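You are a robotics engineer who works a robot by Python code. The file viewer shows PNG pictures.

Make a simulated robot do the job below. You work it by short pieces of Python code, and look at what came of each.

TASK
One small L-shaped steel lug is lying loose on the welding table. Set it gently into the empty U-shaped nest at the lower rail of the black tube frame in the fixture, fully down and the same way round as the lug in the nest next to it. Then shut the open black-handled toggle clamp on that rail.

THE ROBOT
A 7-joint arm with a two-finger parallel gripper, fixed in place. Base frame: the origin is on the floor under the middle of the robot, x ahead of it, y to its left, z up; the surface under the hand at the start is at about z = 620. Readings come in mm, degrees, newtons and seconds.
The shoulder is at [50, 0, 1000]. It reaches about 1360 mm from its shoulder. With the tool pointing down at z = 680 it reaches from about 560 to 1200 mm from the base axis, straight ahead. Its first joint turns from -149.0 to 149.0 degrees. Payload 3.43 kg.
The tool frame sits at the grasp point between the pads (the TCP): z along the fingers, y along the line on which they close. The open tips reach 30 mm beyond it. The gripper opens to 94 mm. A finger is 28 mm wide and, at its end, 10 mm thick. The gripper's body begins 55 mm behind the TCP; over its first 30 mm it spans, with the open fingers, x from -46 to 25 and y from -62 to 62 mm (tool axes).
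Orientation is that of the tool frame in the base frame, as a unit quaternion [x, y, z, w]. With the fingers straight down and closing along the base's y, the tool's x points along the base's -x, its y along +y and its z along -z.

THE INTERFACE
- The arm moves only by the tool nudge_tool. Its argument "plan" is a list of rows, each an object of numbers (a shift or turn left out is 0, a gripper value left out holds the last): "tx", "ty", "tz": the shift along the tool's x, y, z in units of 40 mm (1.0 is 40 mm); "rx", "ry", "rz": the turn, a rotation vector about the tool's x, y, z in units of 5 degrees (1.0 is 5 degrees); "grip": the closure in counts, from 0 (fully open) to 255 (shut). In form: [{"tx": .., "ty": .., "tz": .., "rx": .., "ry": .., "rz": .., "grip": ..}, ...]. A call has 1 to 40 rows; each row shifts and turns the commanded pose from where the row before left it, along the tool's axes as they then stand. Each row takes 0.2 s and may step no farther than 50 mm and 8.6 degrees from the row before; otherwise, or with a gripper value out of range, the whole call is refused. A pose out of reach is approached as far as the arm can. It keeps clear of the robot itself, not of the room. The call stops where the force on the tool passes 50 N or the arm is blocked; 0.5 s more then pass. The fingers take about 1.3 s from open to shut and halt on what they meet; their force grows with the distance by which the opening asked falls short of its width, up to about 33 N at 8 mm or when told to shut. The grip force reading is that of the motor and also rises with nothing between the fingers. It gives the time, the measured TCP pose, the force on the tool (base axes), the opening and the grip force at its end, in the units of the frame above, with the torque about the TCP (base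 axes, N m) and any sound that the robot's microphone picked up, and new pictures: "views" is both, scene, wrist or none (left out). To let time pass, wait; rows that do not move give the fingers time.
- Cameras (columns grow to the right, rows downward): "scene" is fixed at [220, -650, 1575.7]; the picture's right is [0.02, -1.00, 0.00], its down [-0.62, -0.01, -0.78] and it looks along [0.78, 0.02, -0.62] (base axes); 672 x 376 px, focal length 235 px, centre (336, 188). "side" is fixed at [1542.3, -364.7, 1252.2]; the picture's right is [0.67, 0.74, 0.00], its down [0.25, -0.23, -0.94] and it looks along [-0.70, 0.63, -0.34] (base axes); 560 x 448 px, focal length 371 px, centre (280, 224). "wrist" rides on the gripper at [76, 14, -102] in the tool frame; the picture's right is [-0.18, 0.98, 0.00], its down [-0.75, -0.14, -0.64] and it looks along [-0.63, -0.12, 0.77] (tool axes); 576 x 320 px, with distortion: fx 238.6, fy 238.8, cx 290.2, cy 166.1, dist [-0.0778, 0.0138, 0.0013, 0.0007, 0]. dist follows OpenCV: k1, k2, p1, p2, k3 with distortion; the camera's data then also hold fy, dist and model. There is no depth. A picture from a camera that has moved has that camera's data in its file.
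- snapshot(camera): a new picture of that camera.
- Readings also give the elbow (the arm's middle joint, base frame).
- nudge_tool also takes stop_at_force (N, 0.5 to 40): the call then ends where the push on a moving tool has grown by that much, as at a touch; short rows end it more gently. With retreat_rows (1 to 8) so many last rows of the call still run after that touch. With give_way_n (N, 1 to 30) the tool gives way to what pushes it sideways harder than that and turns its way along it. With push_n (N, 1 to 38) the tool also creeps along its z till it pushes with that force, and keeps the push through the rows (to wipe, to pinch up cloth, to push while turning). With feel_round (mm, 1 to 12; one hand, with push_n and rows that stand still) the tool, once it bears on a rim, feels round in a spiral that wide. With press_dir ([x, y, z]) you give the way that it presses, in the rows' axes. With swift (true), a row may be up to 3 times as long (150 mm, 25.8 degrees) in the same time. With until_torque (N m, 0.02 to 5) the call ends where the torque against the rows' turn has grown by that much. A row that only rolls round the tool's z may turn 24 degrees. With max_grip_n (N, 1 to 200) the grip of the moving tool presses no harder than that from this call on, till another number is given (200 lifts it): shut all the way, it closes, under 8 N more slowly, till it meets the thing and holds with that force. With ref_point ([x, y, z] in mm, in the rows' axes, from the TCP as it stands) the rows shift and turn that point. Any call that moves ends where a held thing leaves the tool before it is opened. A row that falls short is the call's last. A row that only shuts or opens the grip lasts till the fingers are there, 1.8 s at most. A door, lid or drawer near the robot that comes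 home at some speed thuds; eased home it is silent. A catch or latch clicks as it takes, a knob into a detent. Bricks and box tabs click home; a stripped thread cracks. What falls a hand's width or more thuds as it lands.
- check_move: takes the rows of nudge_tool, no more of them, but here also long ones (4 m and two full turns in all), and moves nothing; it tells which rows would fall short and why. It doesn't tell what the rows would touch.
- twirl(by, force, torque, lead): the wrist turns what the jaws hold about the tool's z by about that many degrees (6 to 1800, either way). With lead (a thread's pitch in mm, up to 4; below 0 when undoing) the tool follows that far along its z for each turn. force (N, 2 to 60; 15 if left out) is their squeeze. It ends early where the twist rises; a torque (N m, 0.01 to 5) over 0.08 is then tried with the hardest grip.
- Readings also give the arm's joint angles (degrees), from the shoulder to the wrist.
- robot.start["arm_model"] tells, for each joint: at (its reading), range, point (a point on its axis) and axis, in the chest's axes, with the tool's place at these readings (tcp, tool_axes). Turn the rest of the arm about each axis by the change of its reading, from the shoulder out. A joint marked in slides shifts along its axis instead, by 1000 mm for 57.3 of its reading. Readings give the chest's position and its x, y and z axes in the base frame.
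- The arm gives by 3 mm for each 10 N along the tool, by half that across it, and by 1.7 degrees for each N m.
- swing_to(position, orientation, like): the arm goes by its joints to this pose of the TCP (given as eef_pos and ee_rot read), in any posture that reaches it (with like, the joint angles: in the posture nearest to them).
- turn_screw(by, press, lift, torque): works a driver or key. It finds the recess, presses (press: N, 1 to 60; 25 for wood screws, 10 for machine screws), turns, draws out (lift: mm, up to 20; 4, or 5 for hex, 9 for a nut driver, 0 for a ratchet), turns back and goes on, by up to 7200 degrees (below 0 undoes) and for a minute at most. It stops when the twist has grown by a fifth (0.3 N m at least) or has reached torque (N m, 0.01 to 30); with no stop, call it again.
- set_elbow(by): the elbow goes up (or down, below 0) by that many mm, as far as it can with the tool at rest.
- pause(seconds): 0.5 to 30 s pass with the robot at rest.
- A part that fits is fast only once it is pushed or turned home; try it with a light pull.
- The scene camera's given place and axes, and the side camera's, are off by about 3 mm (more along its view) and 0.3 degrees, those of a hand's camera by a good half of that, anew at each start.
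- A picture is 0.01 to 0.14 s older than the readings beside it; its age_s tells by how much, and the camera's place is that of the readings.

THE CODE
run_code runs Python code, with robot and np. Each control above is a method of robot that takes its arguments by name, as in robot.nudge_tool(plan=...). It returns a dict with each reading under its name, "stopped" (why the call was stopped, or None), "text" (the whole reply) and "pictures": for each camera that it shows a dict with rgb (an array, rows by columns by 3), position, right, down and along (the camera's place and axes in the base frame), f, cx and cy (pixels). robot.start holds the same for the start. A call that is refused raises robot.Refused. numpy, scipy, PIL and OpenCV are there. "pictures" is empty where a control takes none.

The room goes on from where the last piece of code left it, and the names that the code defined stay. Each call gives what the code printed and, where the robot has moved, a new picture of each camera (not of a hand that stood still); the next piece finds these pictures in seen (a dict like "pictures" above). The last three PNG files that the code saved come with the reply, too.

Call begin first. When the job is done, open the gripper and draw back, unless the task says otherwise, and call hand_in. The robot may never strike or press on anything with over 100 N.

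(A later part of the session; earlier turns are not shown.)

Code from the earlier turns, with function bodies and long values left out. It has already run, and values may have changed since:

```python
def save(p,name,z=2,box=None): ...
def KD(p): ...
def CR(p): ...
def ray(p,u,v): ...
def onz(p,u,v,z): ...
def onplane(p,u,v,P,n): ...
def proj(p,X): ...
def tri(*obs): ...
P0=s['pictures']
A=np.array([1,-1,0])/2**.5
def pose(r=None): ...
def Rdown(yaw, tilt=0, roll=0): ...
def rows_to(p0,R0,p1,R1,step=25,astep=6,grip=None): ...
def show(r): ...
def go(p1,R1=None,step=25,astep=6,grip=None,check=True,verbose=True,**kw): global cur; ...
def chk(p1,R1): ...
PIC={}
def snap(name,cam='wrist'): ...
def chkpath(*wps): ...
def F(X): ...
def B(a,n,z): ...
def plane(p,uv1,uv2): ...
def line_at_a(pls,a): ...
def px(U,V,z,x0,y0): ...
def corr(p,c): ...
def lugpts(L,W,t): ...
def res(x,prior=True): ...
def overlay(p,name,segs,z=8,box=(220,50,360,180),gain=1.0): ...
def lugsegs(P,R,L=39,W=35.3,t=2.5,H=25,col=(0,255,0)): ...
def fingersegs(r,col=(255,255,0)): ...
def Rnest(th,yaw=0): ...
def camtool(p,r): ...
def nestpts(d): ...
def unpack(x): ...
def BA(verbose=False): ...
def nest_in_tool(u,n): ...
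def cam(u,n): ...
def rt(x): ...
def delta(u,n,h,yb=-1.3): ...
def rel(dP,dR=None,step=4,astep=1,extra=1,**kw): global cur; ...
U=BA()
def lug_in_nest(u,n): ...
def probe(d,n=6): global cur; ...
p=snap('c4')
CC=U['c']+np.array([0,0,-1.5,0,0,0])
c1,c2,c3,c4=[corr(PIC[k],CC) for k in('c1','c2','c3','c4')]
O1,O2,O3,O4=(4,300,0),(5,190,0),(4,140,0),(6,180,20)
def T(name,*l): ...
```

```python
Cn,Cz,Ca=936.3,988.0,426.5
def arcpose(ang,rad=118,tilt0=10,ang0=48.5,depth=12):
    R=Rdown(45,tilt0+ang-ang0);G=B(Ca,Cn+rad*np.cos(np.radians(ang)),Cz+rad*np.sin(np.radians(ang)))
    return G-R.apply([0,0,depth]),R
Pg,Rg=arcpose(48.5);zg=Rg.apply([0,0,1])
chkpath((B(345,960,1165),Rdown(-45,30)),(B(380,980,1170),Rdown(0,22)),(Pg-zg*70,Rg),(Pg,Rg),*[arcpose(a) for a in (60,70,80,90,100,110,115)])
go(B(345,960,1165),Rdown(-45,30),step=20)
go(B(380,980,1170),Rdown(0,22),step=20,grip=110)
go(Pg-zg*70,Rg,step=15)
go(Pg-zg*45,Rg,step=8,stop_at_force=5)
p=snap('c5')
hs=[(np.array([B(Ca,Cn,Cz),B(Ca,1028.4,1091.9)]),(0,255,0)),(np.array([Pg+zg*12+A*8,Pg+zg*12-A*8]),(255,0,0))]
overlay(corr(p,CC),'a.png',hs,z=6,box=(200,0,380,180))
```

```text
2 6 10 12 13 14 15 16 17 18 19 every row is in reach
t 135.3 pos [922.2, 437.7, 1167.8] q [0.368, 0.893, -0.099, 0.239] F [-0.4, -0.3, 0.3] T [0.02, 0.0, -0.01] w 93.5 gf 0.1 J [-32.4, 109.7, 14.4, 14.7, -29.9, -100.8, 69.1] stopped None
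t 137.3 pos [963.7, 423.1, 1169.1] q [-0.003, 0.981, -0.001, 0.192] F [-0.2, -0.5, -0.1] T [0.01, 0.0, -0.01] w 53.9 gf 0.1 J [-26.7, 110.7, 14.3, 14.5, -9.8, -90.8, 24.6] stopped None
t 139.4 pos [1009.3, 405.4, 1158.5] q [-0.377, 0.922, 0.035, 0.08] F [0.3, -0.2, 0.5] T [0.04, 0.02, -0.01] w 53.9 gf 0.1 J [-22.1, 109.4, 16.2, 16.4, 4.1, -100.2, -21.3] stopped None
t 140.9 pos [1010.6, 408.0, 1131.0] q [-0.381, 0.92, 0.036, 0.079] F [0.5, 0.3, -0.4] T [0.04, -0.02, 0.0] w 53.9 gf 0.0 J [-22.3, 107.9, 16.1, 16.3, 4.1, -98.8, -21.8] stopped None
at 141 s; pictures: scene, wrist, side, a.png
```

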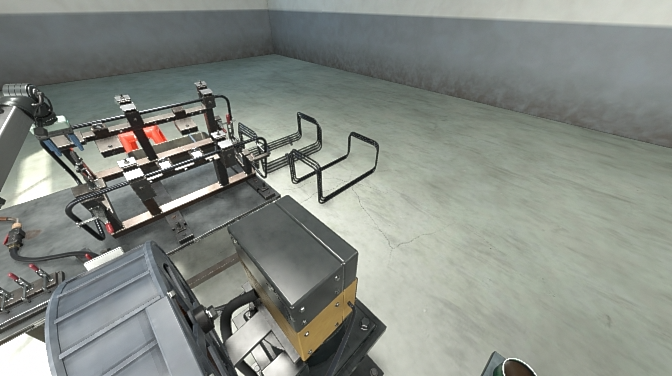

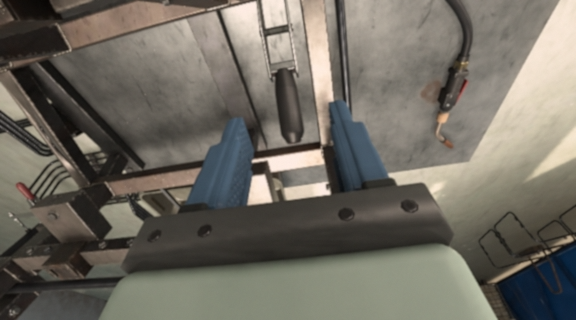

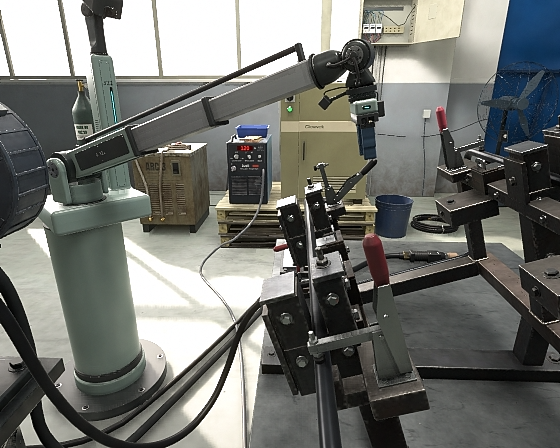

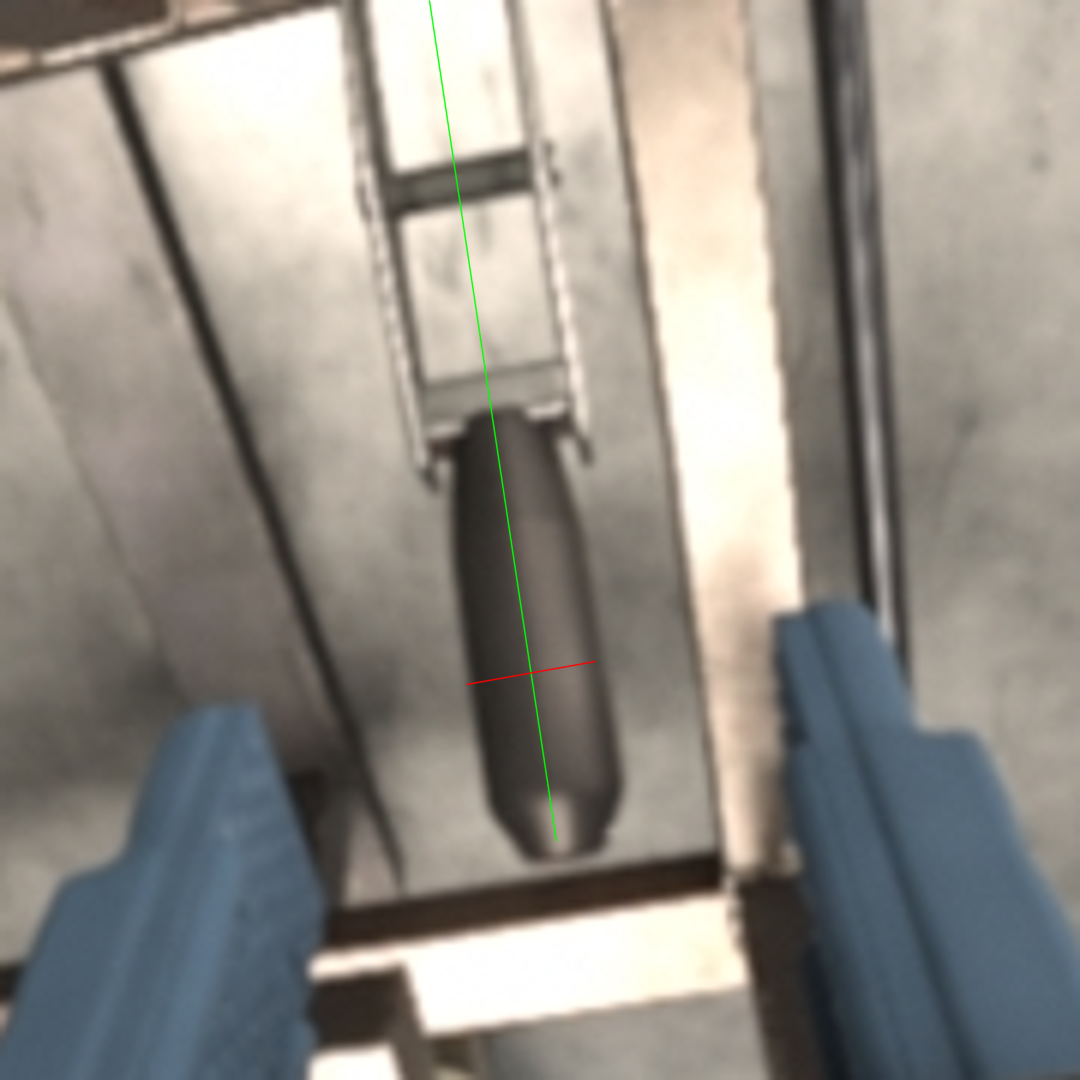

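```python
Pg,Rg=arcpose(48.5,rad=119)
go(Pg,Rg,step=5,stop_at_force=5)
cur=robot.nudge_tool(plan=[dict(grip=g) for g in (140,170,190,200,210,220,235,255)]+[{}]*5);show(cur)
print(F(cur['eef_pos']),F(Pg),F(cur['contact_force']))
p=snap('c6');save(p,'a.png',5,(190,0,390,220))
save(snap('s6','side'),'b.png',8,(290,110,410,230))
```

```text
t 143.2 pos [1018.9, 414.8, 1090.3] q [-0.381, 0.92, 0.032, 0.079] F [0.0, -0.5, -0.5] T [-0.02, -0.02, -0.03] w 53.9 gf 0.0 J [-22.5, 105.6, 15.9, 16.2, 3.7, -96.4, -21.8] stopped None
t 146.4 pos [1018.4, 415.2, 1090.3] q [-0.384, 0.92, 0.03, 0.079] F [-2.5, 2.0, 0.8] T [0.0, -0.01, 0.05] w 21.3 gf 32.5 J [-22.6, 105.6, 16.0, 16.2, 3.5, -96.5, -22.0] stopped None
[ 426.53 1013.71 1090.3 ] [ 426.5  1013.07 1088.94] [-3.18 -0.35  0.8 ]
at 146 s; pictures: scene, wrist, side, a.png, b.png
```

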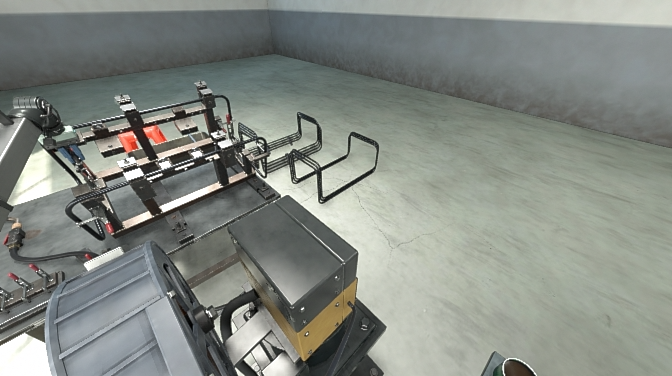

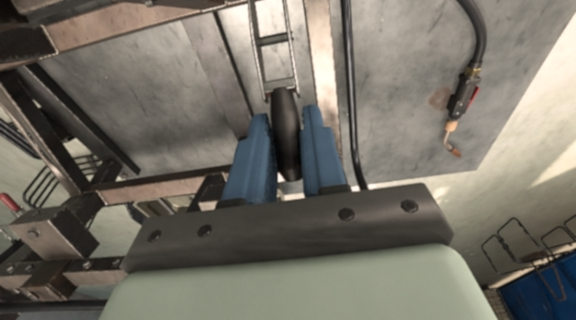

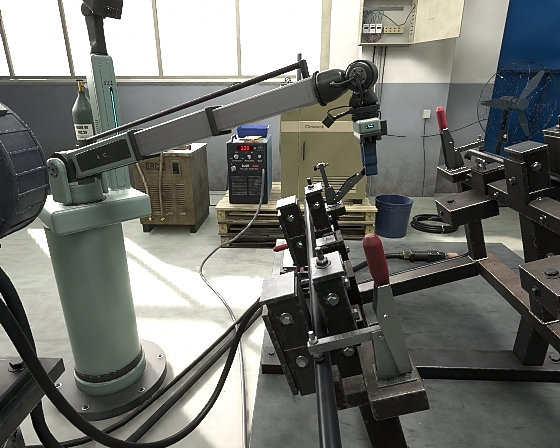

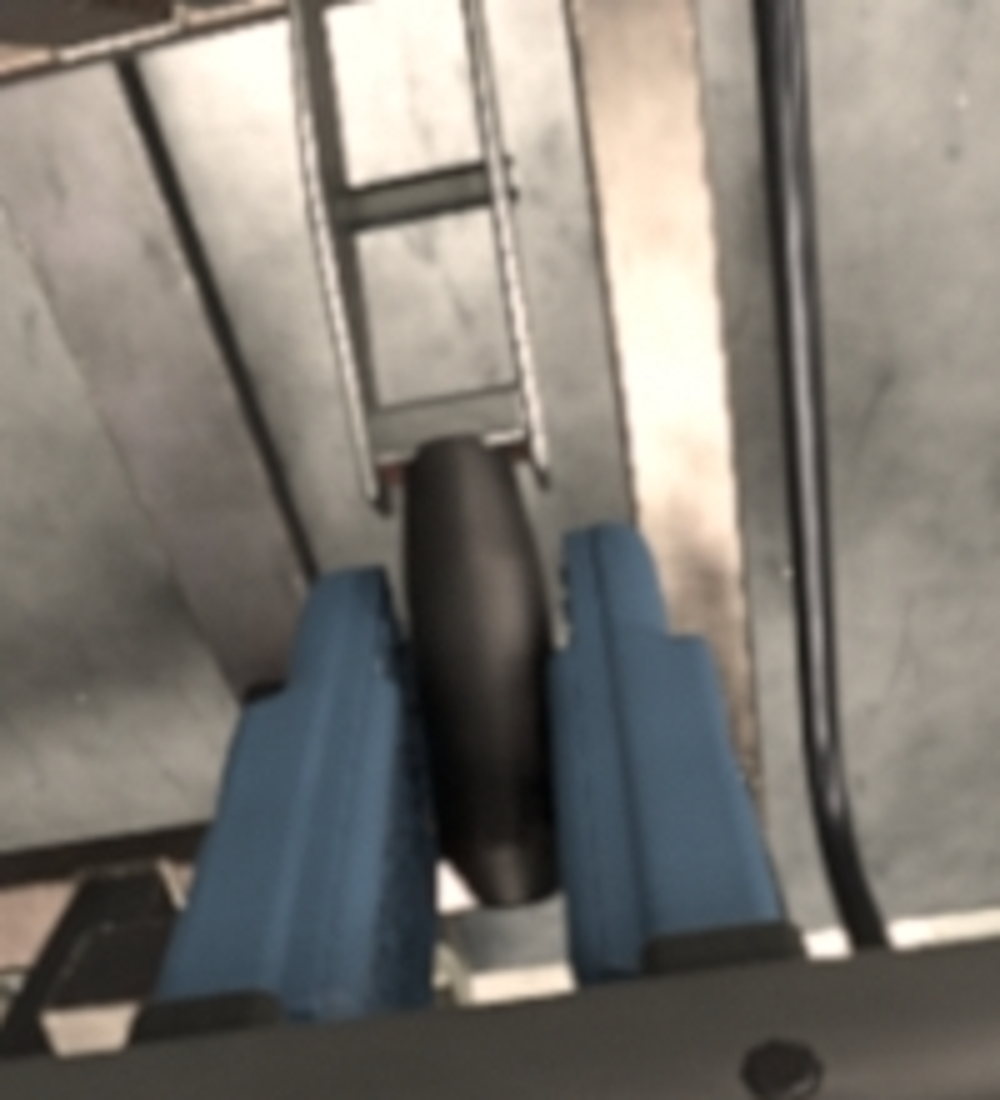

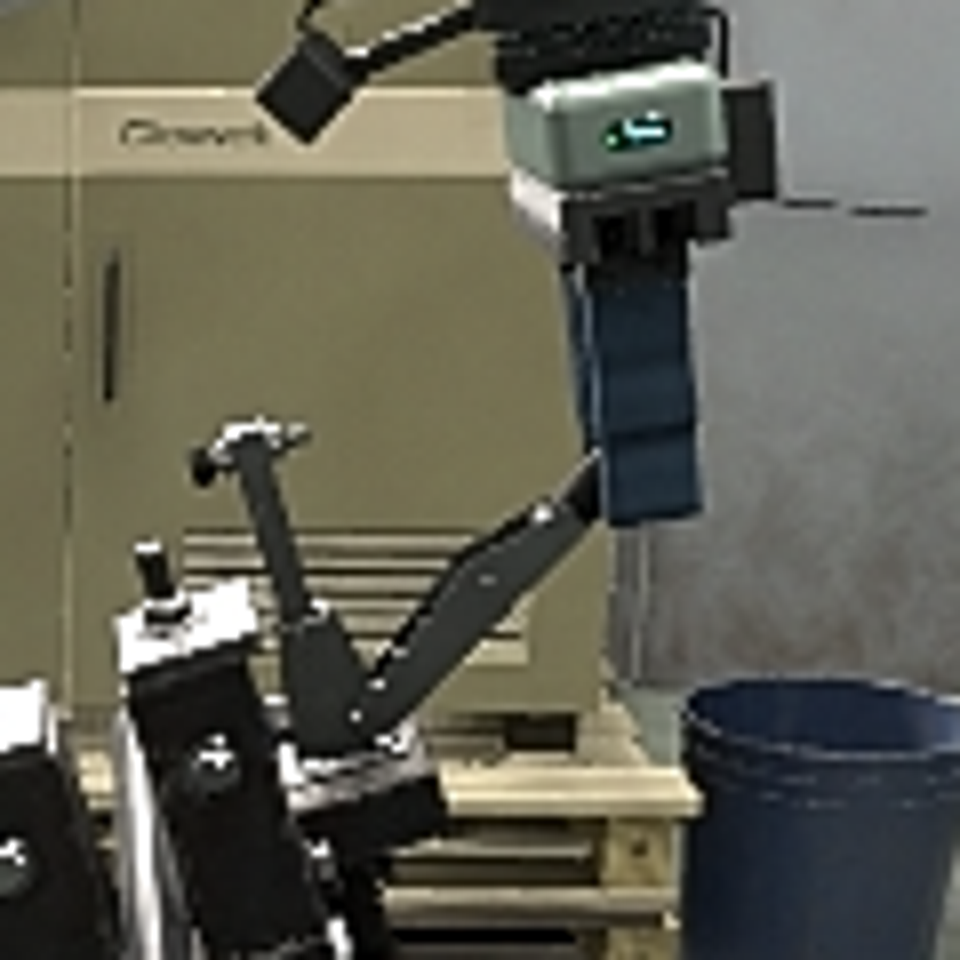

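```python
piv=Rg.inv().apply(B(Ca,Cn,Cz)-Pg);print(piv)
ang=48.5
def swing(d,step=1.5,**kw):
    global cur,ang
    n=int(np.ceil(abs(d)/step))
    cur=robot.nudge_tool(plan=[dict(ry=-d/n/5)]*n+[{}]*4,ref_point=piv.tolist(),**kw)
    rep()
def rep():
    global ang
    P,R=pose();z=F(R.apply([0,0,1]));tilt=np.degrees(np.arctan2(z[1],-z[2]));ang=48.5+tilt-10
    f=F(cur['contact_force']);c,s_=np.cos(np.radians(ang)),np.sin(np.radians(ang))
    print('ang %.1f'%ang,'pivot',F(P+R.apply(piv)),'Fa %.1f Frad %.1f Ftan %.1f'%(f[0],f[1]*c+f[2]*s_,-f[1]*s_+f[2]*c),'T',F(cur['ft_torque']),'w',cur['gripper_width'],cur['stopped'],[l for l in cur['text'].split('\n') if 'sound' in l or 'heard' in l])
probe((0,0.4,0),3)
swing(5,stop_at_force=15)
if not cur['stopped']: swing(10,stop_at_force=15)
p=snap('c7');save(p,'a.png',5,(190,0,390,220))
save(snap('s7','side'),'b.png',8,(290,110,410,230))
```

```text
[93.13 -0.   86.08]
(0, 0.4, 0) nest [-255.85  127.51   70.92] Ftool [-0.51  4.03  0.06] Ttool [-0.02  0.02  0.01] None
ang 53.6 pivot [426.43 936.13 988.86] Fa -2.2 Frad 0.7 Ftan 0.8 T [ 0.05 -0.01  0.03] w 20.5 None []
ang 63.7 pivot [426.15 935.54 988.16] Fa -2.2 Frad 2.9 Ftan 0.5 T [ 0.04 -0.06 -0.01] w 20.4 None []
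at 152 s; pictures: scene, wrist, side, a.png, b.png
```

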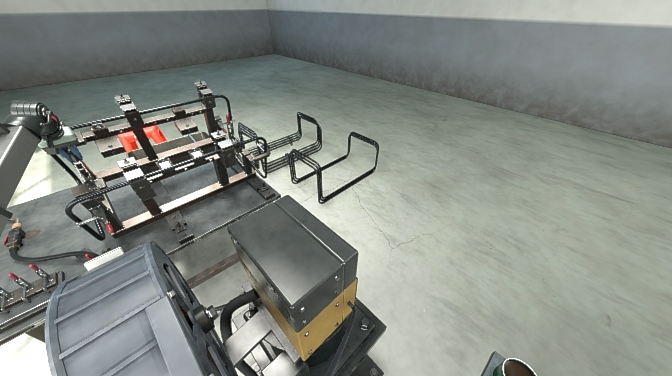

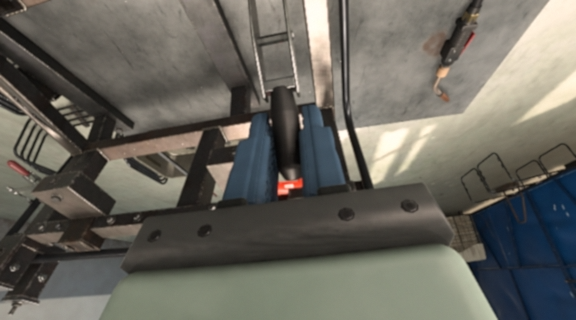

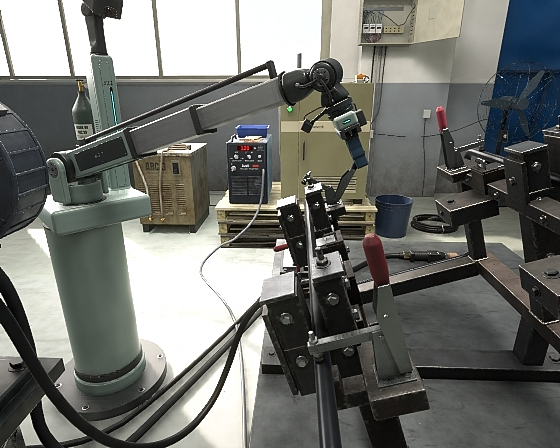

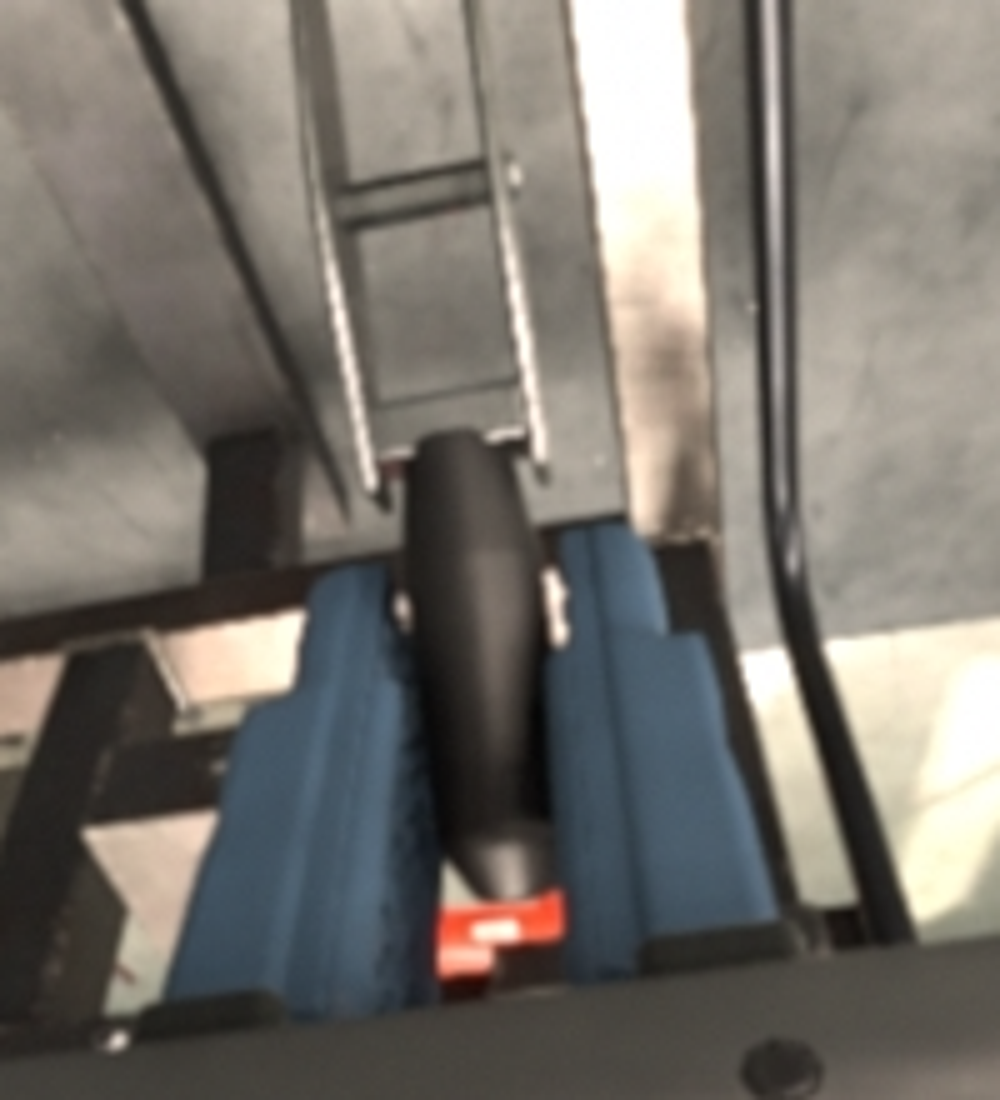

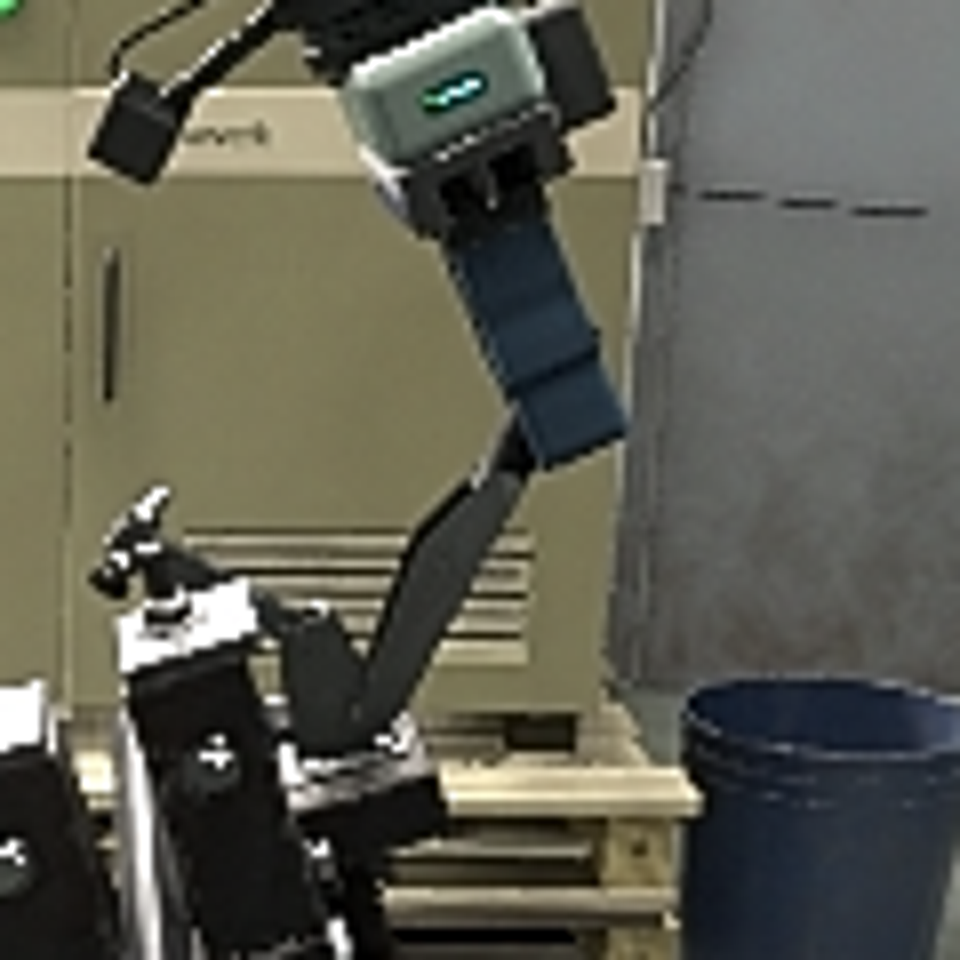

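```python
for d in (10,10,8):
    swing(d,stop_at_force=12)
    if cur['stopped']: break
p=snap('c8');save(p,'a.png',5,(190,0,390,220))
save(snap('s8','side'),'b.png',8,(270,110,390,230))
```

```text
ang 73.7 pivot [425.89 936.64 989.9 ] Fa -5.2 Frad 2.4 Ftan 0.6 T [ 0.02 -0.04  0.  ] w 20.0 None []
ang 83.9 pivot [427.43 935.31 989.65] Fa -2.3 Frad 2.6 Ftan -0.1 T [ 0.05 -0.02 -0.01] w 20.0 None []
ang 91.7 pivot [426.13 937.09 988.16] Fa -3.6 Frad 1.6 Ftan 0.6 T [ 0.03 -0.04  0.06] w 19.7 None []
at 159 s; pictures: scene, wrist, side, a.png, b.png
```

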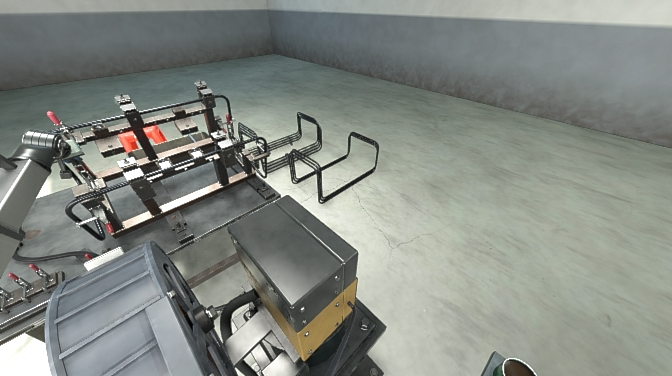

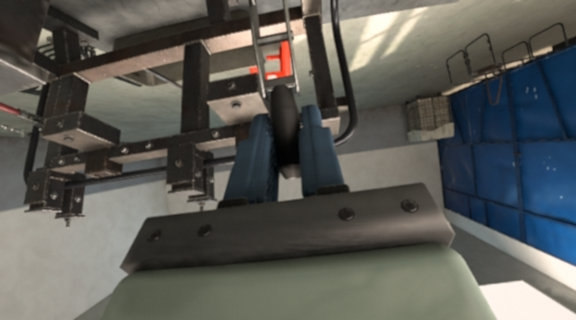

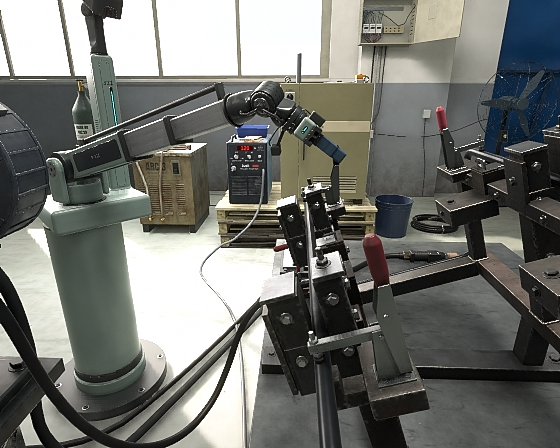

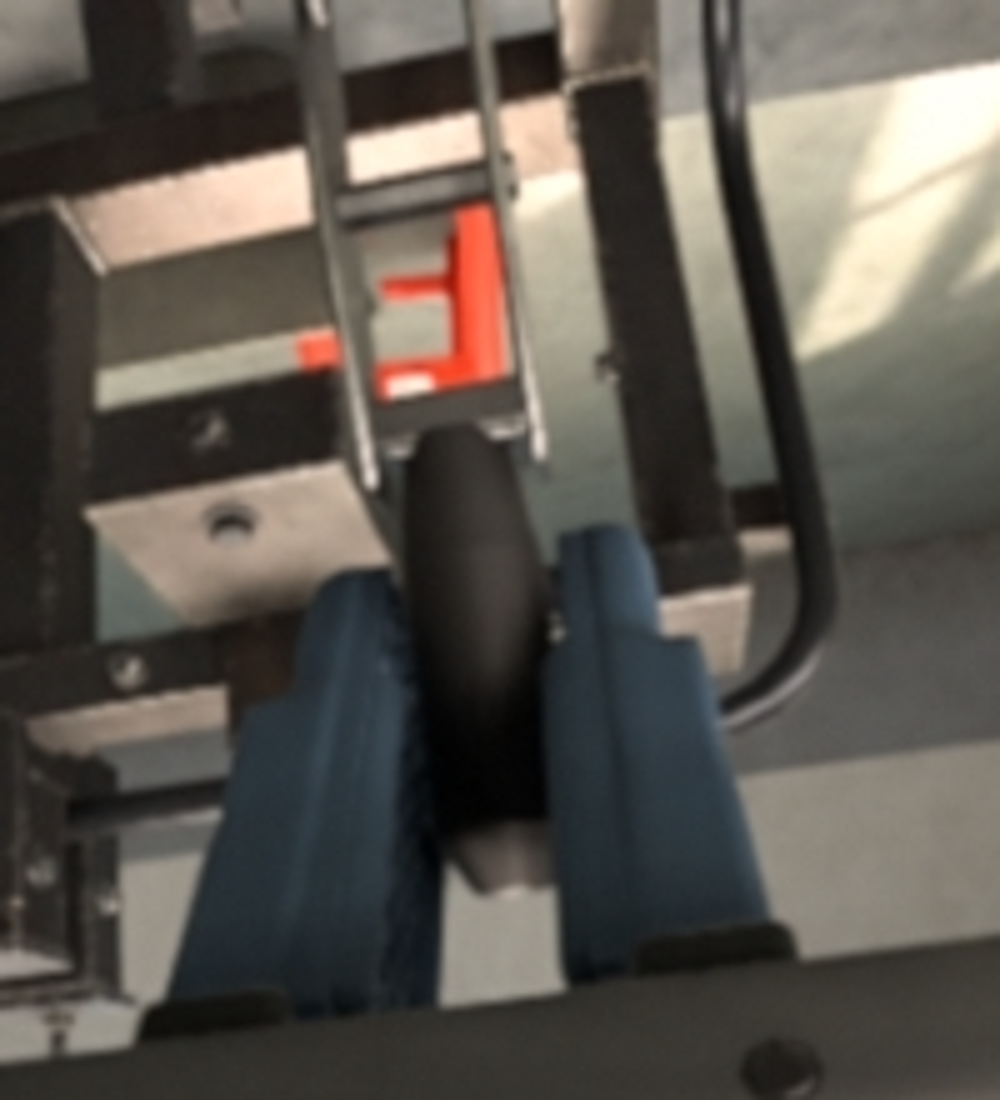

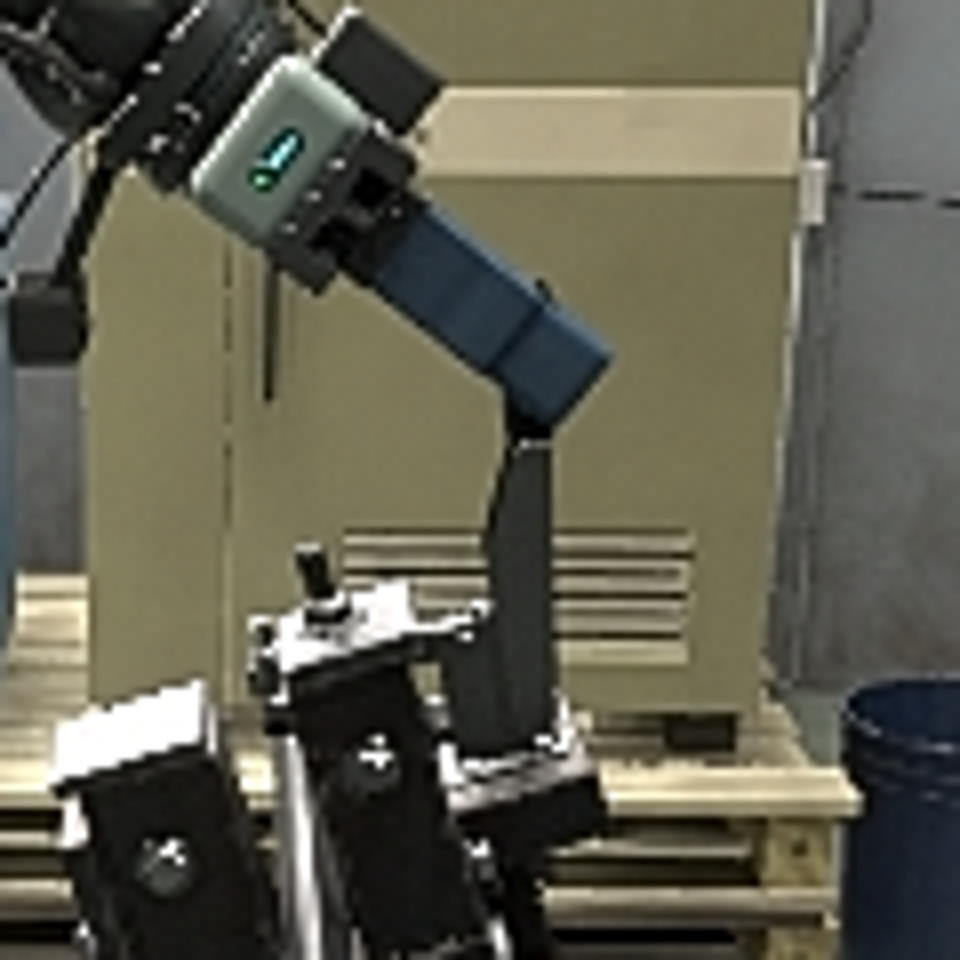

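```python
def ftan():
    f=F(cur['contact_force']);return -f[1]*np.sin(np.radians(ang))+f[2]*np.cos(np.radians(ang))
for i in range(9):
    swing(2,step=1)
    if cur['stopped'] or ftan()<-18: break
print(cur['text'])
p=snap('c9');save(p,'a.png',5,(190,0,390,220))
save(snap('s9','side'),'b.png',8,(260,110,380,230))
```

```text
ang 93.2 pivot [425.64 936.29 989.66] Fa -5.5 Frad 3.6 Ftan 0.5 T [ 0.04 -0.01  0.05] w 19.7 None []
ang 95.4 pivot [426.57 936.75 988.98] Fa -5.4 Frad 2.1 Ftan -0.1 T [ 0.04 -0.05  0.02] w 19.6 None []
ang 97.6 pivot [426.37 936.34 989.38] Fa -7.1 Frad 2.3 Ftan 0.9 T [ 0.04 -0.08 -0.04] w 19.8 None []
ang 99.7 pivot [426.02 933.89 989.81] Fa -5.0 Frad 3.0 Ftan 4.0 T [ 0.03 -0.07 -0.01] w 19.1 None []
ang 101.4 pivot [425.98 933.94 990.19] Fa -4.9 Frad 1.6 Ftan 4.4 T [0.08 0.01 0.01] w 19.2 None []
ang 103.6 pivot [425.74 934.83 989.86] Fa -5.0 Frad 2.3 Ftan 1.1 T [ 0.04 -0.01 -0.04] w 19.0 None []
ang 105.5 pivot [426.19 937.11 990.46] Fa -5.1 Frad 6.0 Ftan -2.1 T [ 0.02 -0.08 -0.01] w 19.0 None ['heard: click']
ang 107.3 pivot [426.2  941.09 991.78] Fa -3.0 Frad 4.1 Ftan -11.8 T [-0.04  0.01  0.  ] w 18.9 None []
ang 109.5 pivot [425.68 945.74 993.54] Fa -5.0 Frad 5.4 Ftan -23.3 T [-0.14 -0.08  0.05] w 18.6 None []
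time: 170.2
eef_pos: [933.4, 331.8, 1109.6]
ee_rot: [-0.315, 0.751, 0.222, 0.537]
contact_force: [10.7, 17.8, 12.9]
mean force: [11.15, 17.94, 13.12]
ft_torque: [-0.16, 0.04, 0.05]
gripper_width: 18.6
gripper_force: 25.0
joint angles: [-14.7, 102.7, 8.3, 8.5, 43.9, -43.5, -46.0]
elbow: [704.6, 174.0, 1152.5]
joints allow a turn about the tool's z of: [220.0, -120.0]
chest position: [-0.2, 0.7, 999.5]
chest axes: [[1.0, 0.0, 0.0], [0.0, 1.0, -0.0005], [0.0, 0.0005, 1.0]]
at 170 s; pictures: scene, wrist, side, a.png, b.png
```

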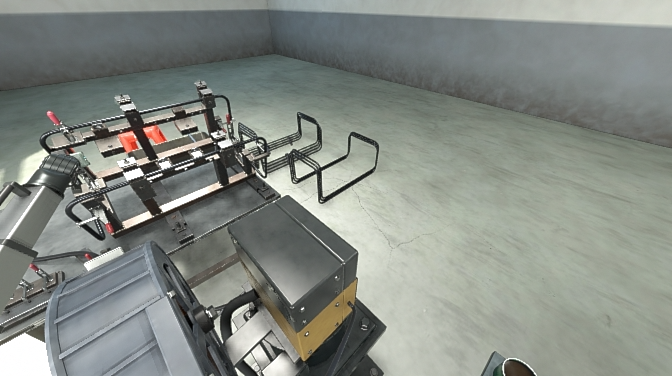

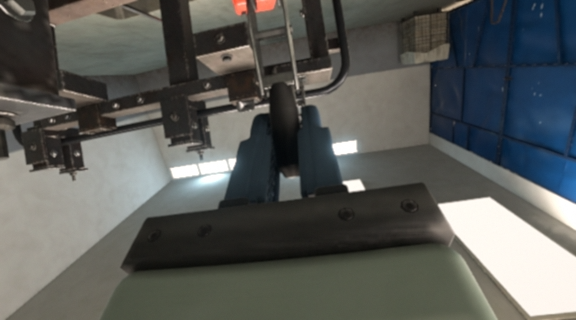

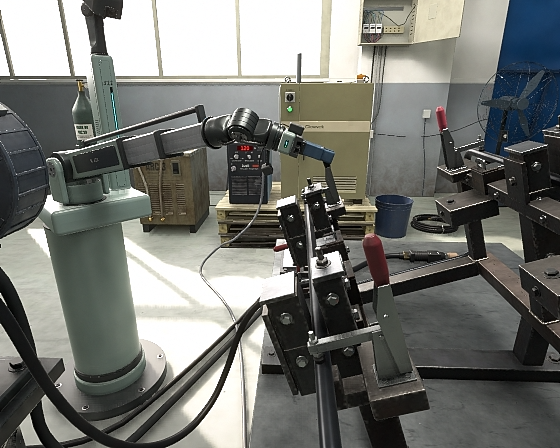

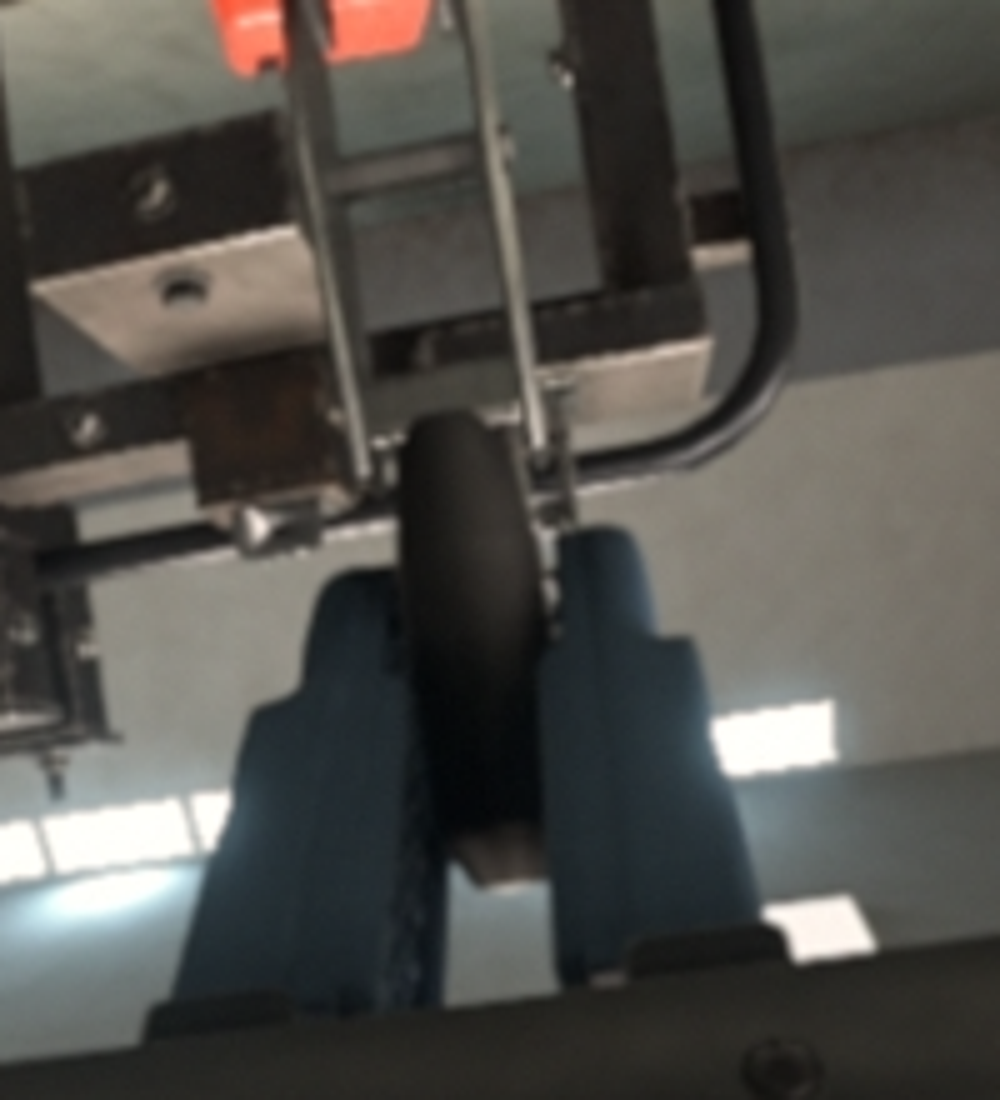

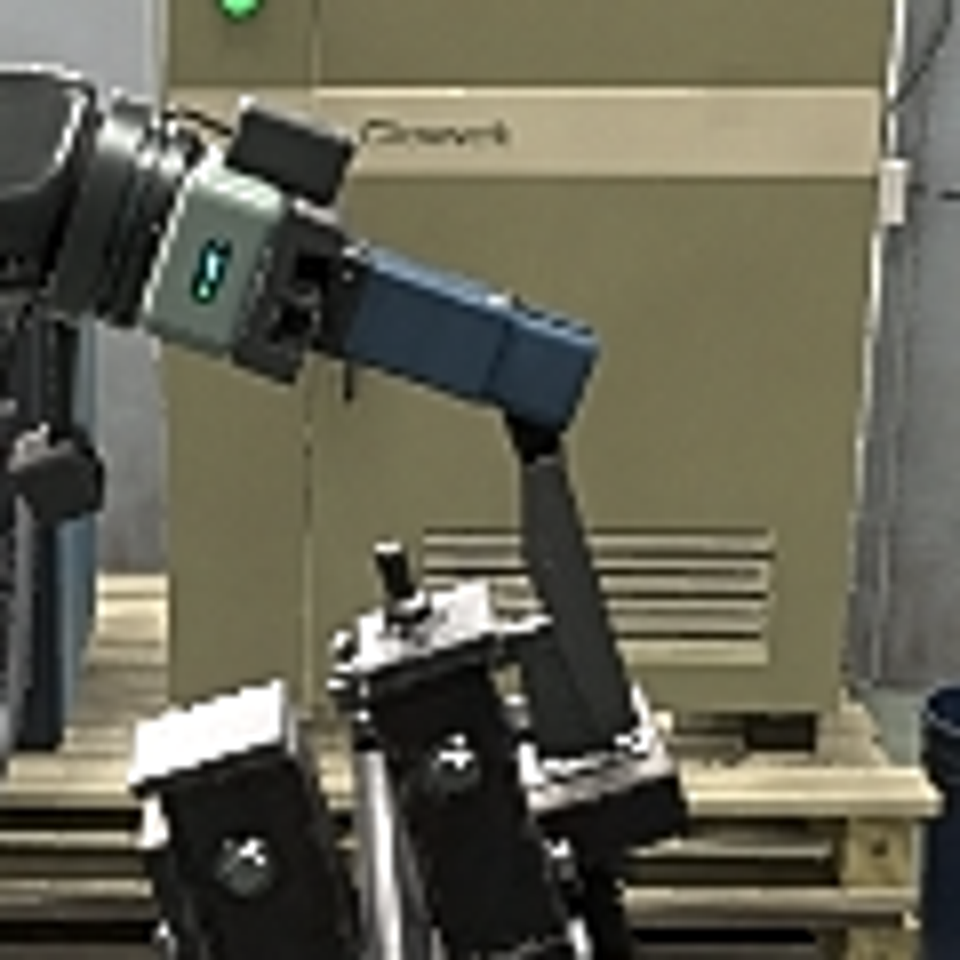

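```python
swing(-2,step=0.7);swing(-1,step=0.5)
assert ftan()<1
cur=robot.nudge_tool(plan=[dict(grip=g) for g in (205,195,180,150,110)]+[{}]*2);show(cur)
cur=robot.nudge_tool(plan=[dict(tz=-8/40,tx=-2/40)]*9+[{}],stop_at_force=5);show(cur)
p=snap('c10');save(p,'a.png',5,(190,0,390,220))
save(snap('s10','side'),'b.png',12,(290,145,370,230))
```

```text
ang 107.5 pivot [425.78 941.32 992.03] Fa -4.4 Frad 5.8 Ftan -12.8 T [-0.04 -0.03  0.02] w 18.6 None []
ang 106.8 pivot [425.76 939.71 991.56] Fa -5.1 Frad 6.2 Ftan -9.3 T [-0.02 -0.05  0.01] w 18.5 None []
t 175.6 pos [933.0, 331.5, 1109.9] q [-0.32, 0.763, 0.214, 0.519] F [0.0, -0.9, 0.0] T [0.04, 0.01, 0.0] w 53.8 gf 0.0 J [-14.9, 103.2, 8.5, 8.7, 40.8, -45.8, -43.5] stopped None
t 178.9 pos [890.0, 286.1, 1151.4] q [-0.322, 0.766, 0.212, 0.514] F [0.1, -0.2, 0.7] T [-0.03, -0.03, 0.0] w 53.8 gf 0.2 J [-12.4, 107.3, 7.4, 7.6, 40.0, -51.0, -41.9] stopped None
at 179 s; pictures: scene, wrist, side, a.png, b.png
```

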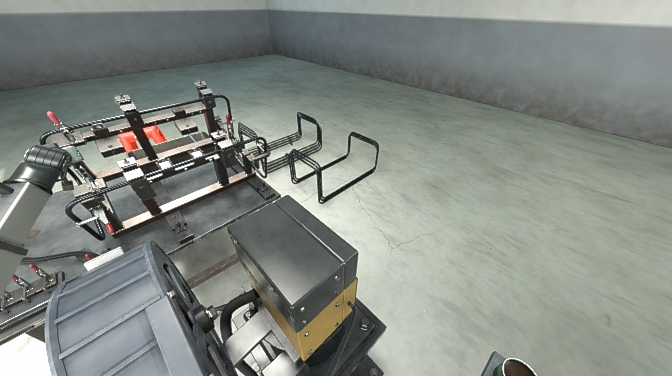

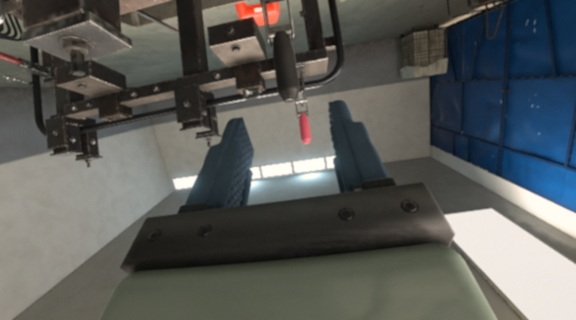

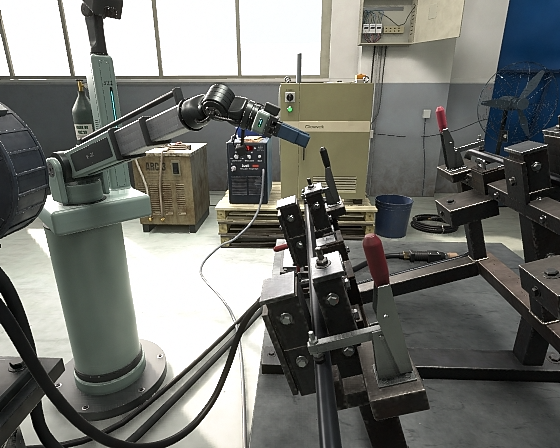

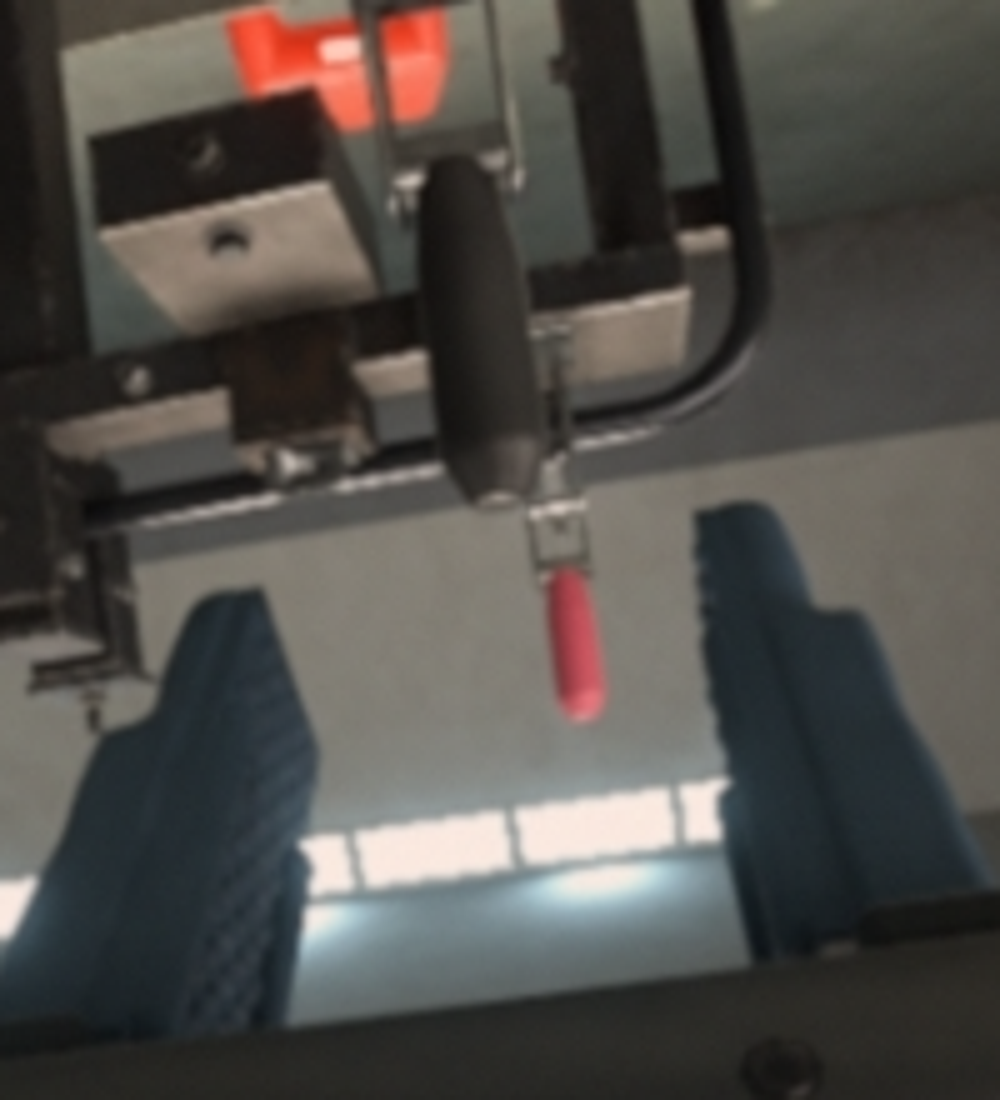

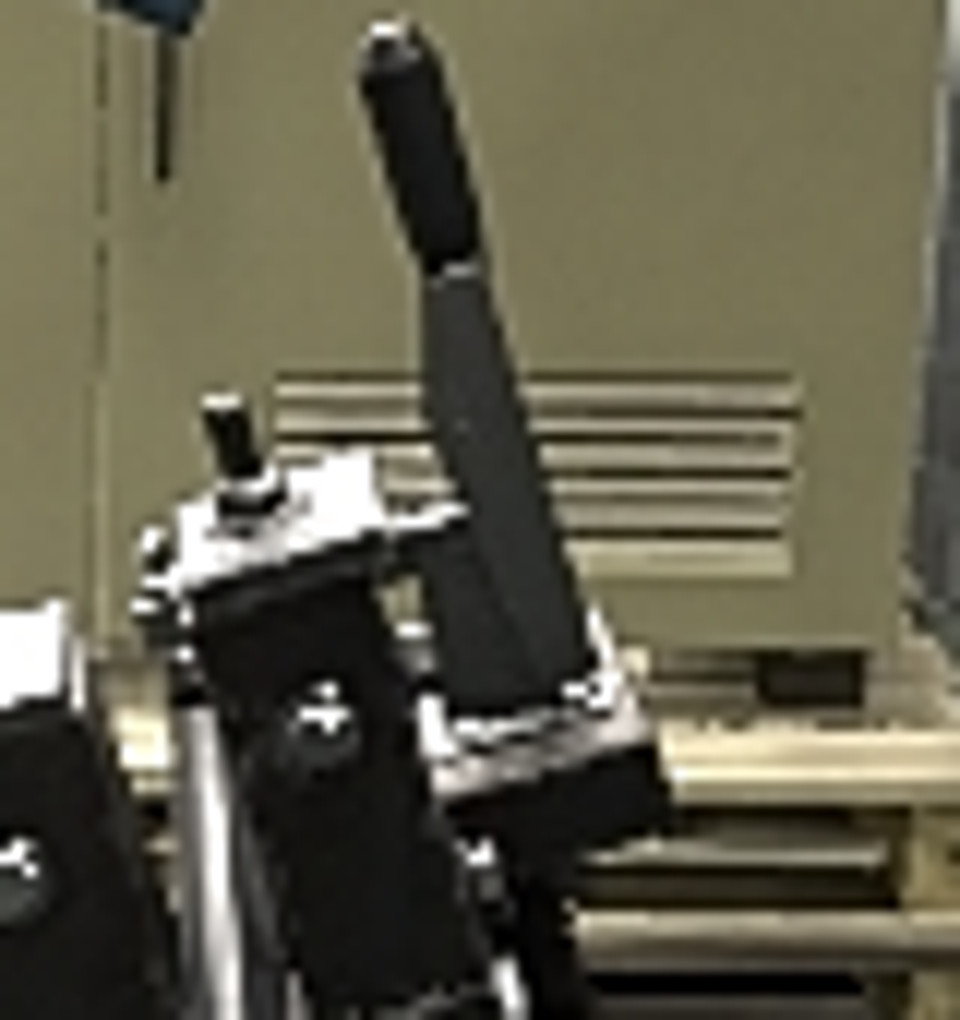

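```python
chkpath((B(380,820,1180),Rdown(30,40)),(B(330,860,1170),Rdown(-10,35)),(B(325,890,1130),Rdown(-45,35)),(B(335,900,1080),Rdown(-45,40)))
go(B(380,820,1180),Rdown(30,40),step=20,grip=0)
go(B(330,860,1170),Rdown(-10,35),step=20)
go(B(325,890,1130),Rdown(-45,35),step=15)
go(B(335,900,1085),Rdown(-45,38),step=10,stop_at_force=5)
p=snap('c11');save(p,'a.png',6,(200,20,380,210))
```

```text
3 6 9 10 every row is in reach
t 180.5 pos [847.8, 310.9, 1179.4] q [-0.238, 0.908, 0.087, 0.333] F [0.1, 0.5, 0.4] T [-0.02, -0.01, 0.03] w 93.7 gf 0.1 J [-19.9, 114.6, 8.5, 8.7, 6.3, -74.9, -8.9] stopped None
t 182.4 pos [842.4, 374.4, 1169.9] q [0.082, 0.95, -0.023, 0.301] F [-0.3, 0.0, 0.5] T [-0.03, 0.04, -0.01] w 93.7 gf 0.1 J [-30.1, 113.1, 10.0, 10.2, -21.5, -85.0, 36.4] stopped None
t 184.0 pos [857.6, 400.9, 1128.8] q [0.367, 0.88, -0.117, 0.277] F [0.2, 1.1, -0.1] T [0.01, 0.01, -0.06] w 93.7 gf 0.1 J [-33.6, 108.5, 12.0, 12.2, -34.8, -99.0, 70.3] stopped None
t 186.3 pos [873.9, 400.6, 1086.8] q [0.362, 0.874, -0.123, 0.301] F [0.3, -0.8, -0.7] T [-0.01, 0.01, 0.0] w 93.7 gf 0.0 J [-33.5, 105.5, 11.8, 12.0, -37.2, -95.0, 71.4] stopped None
at 186 s; pictures: scene, wrist, side, a.png
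```

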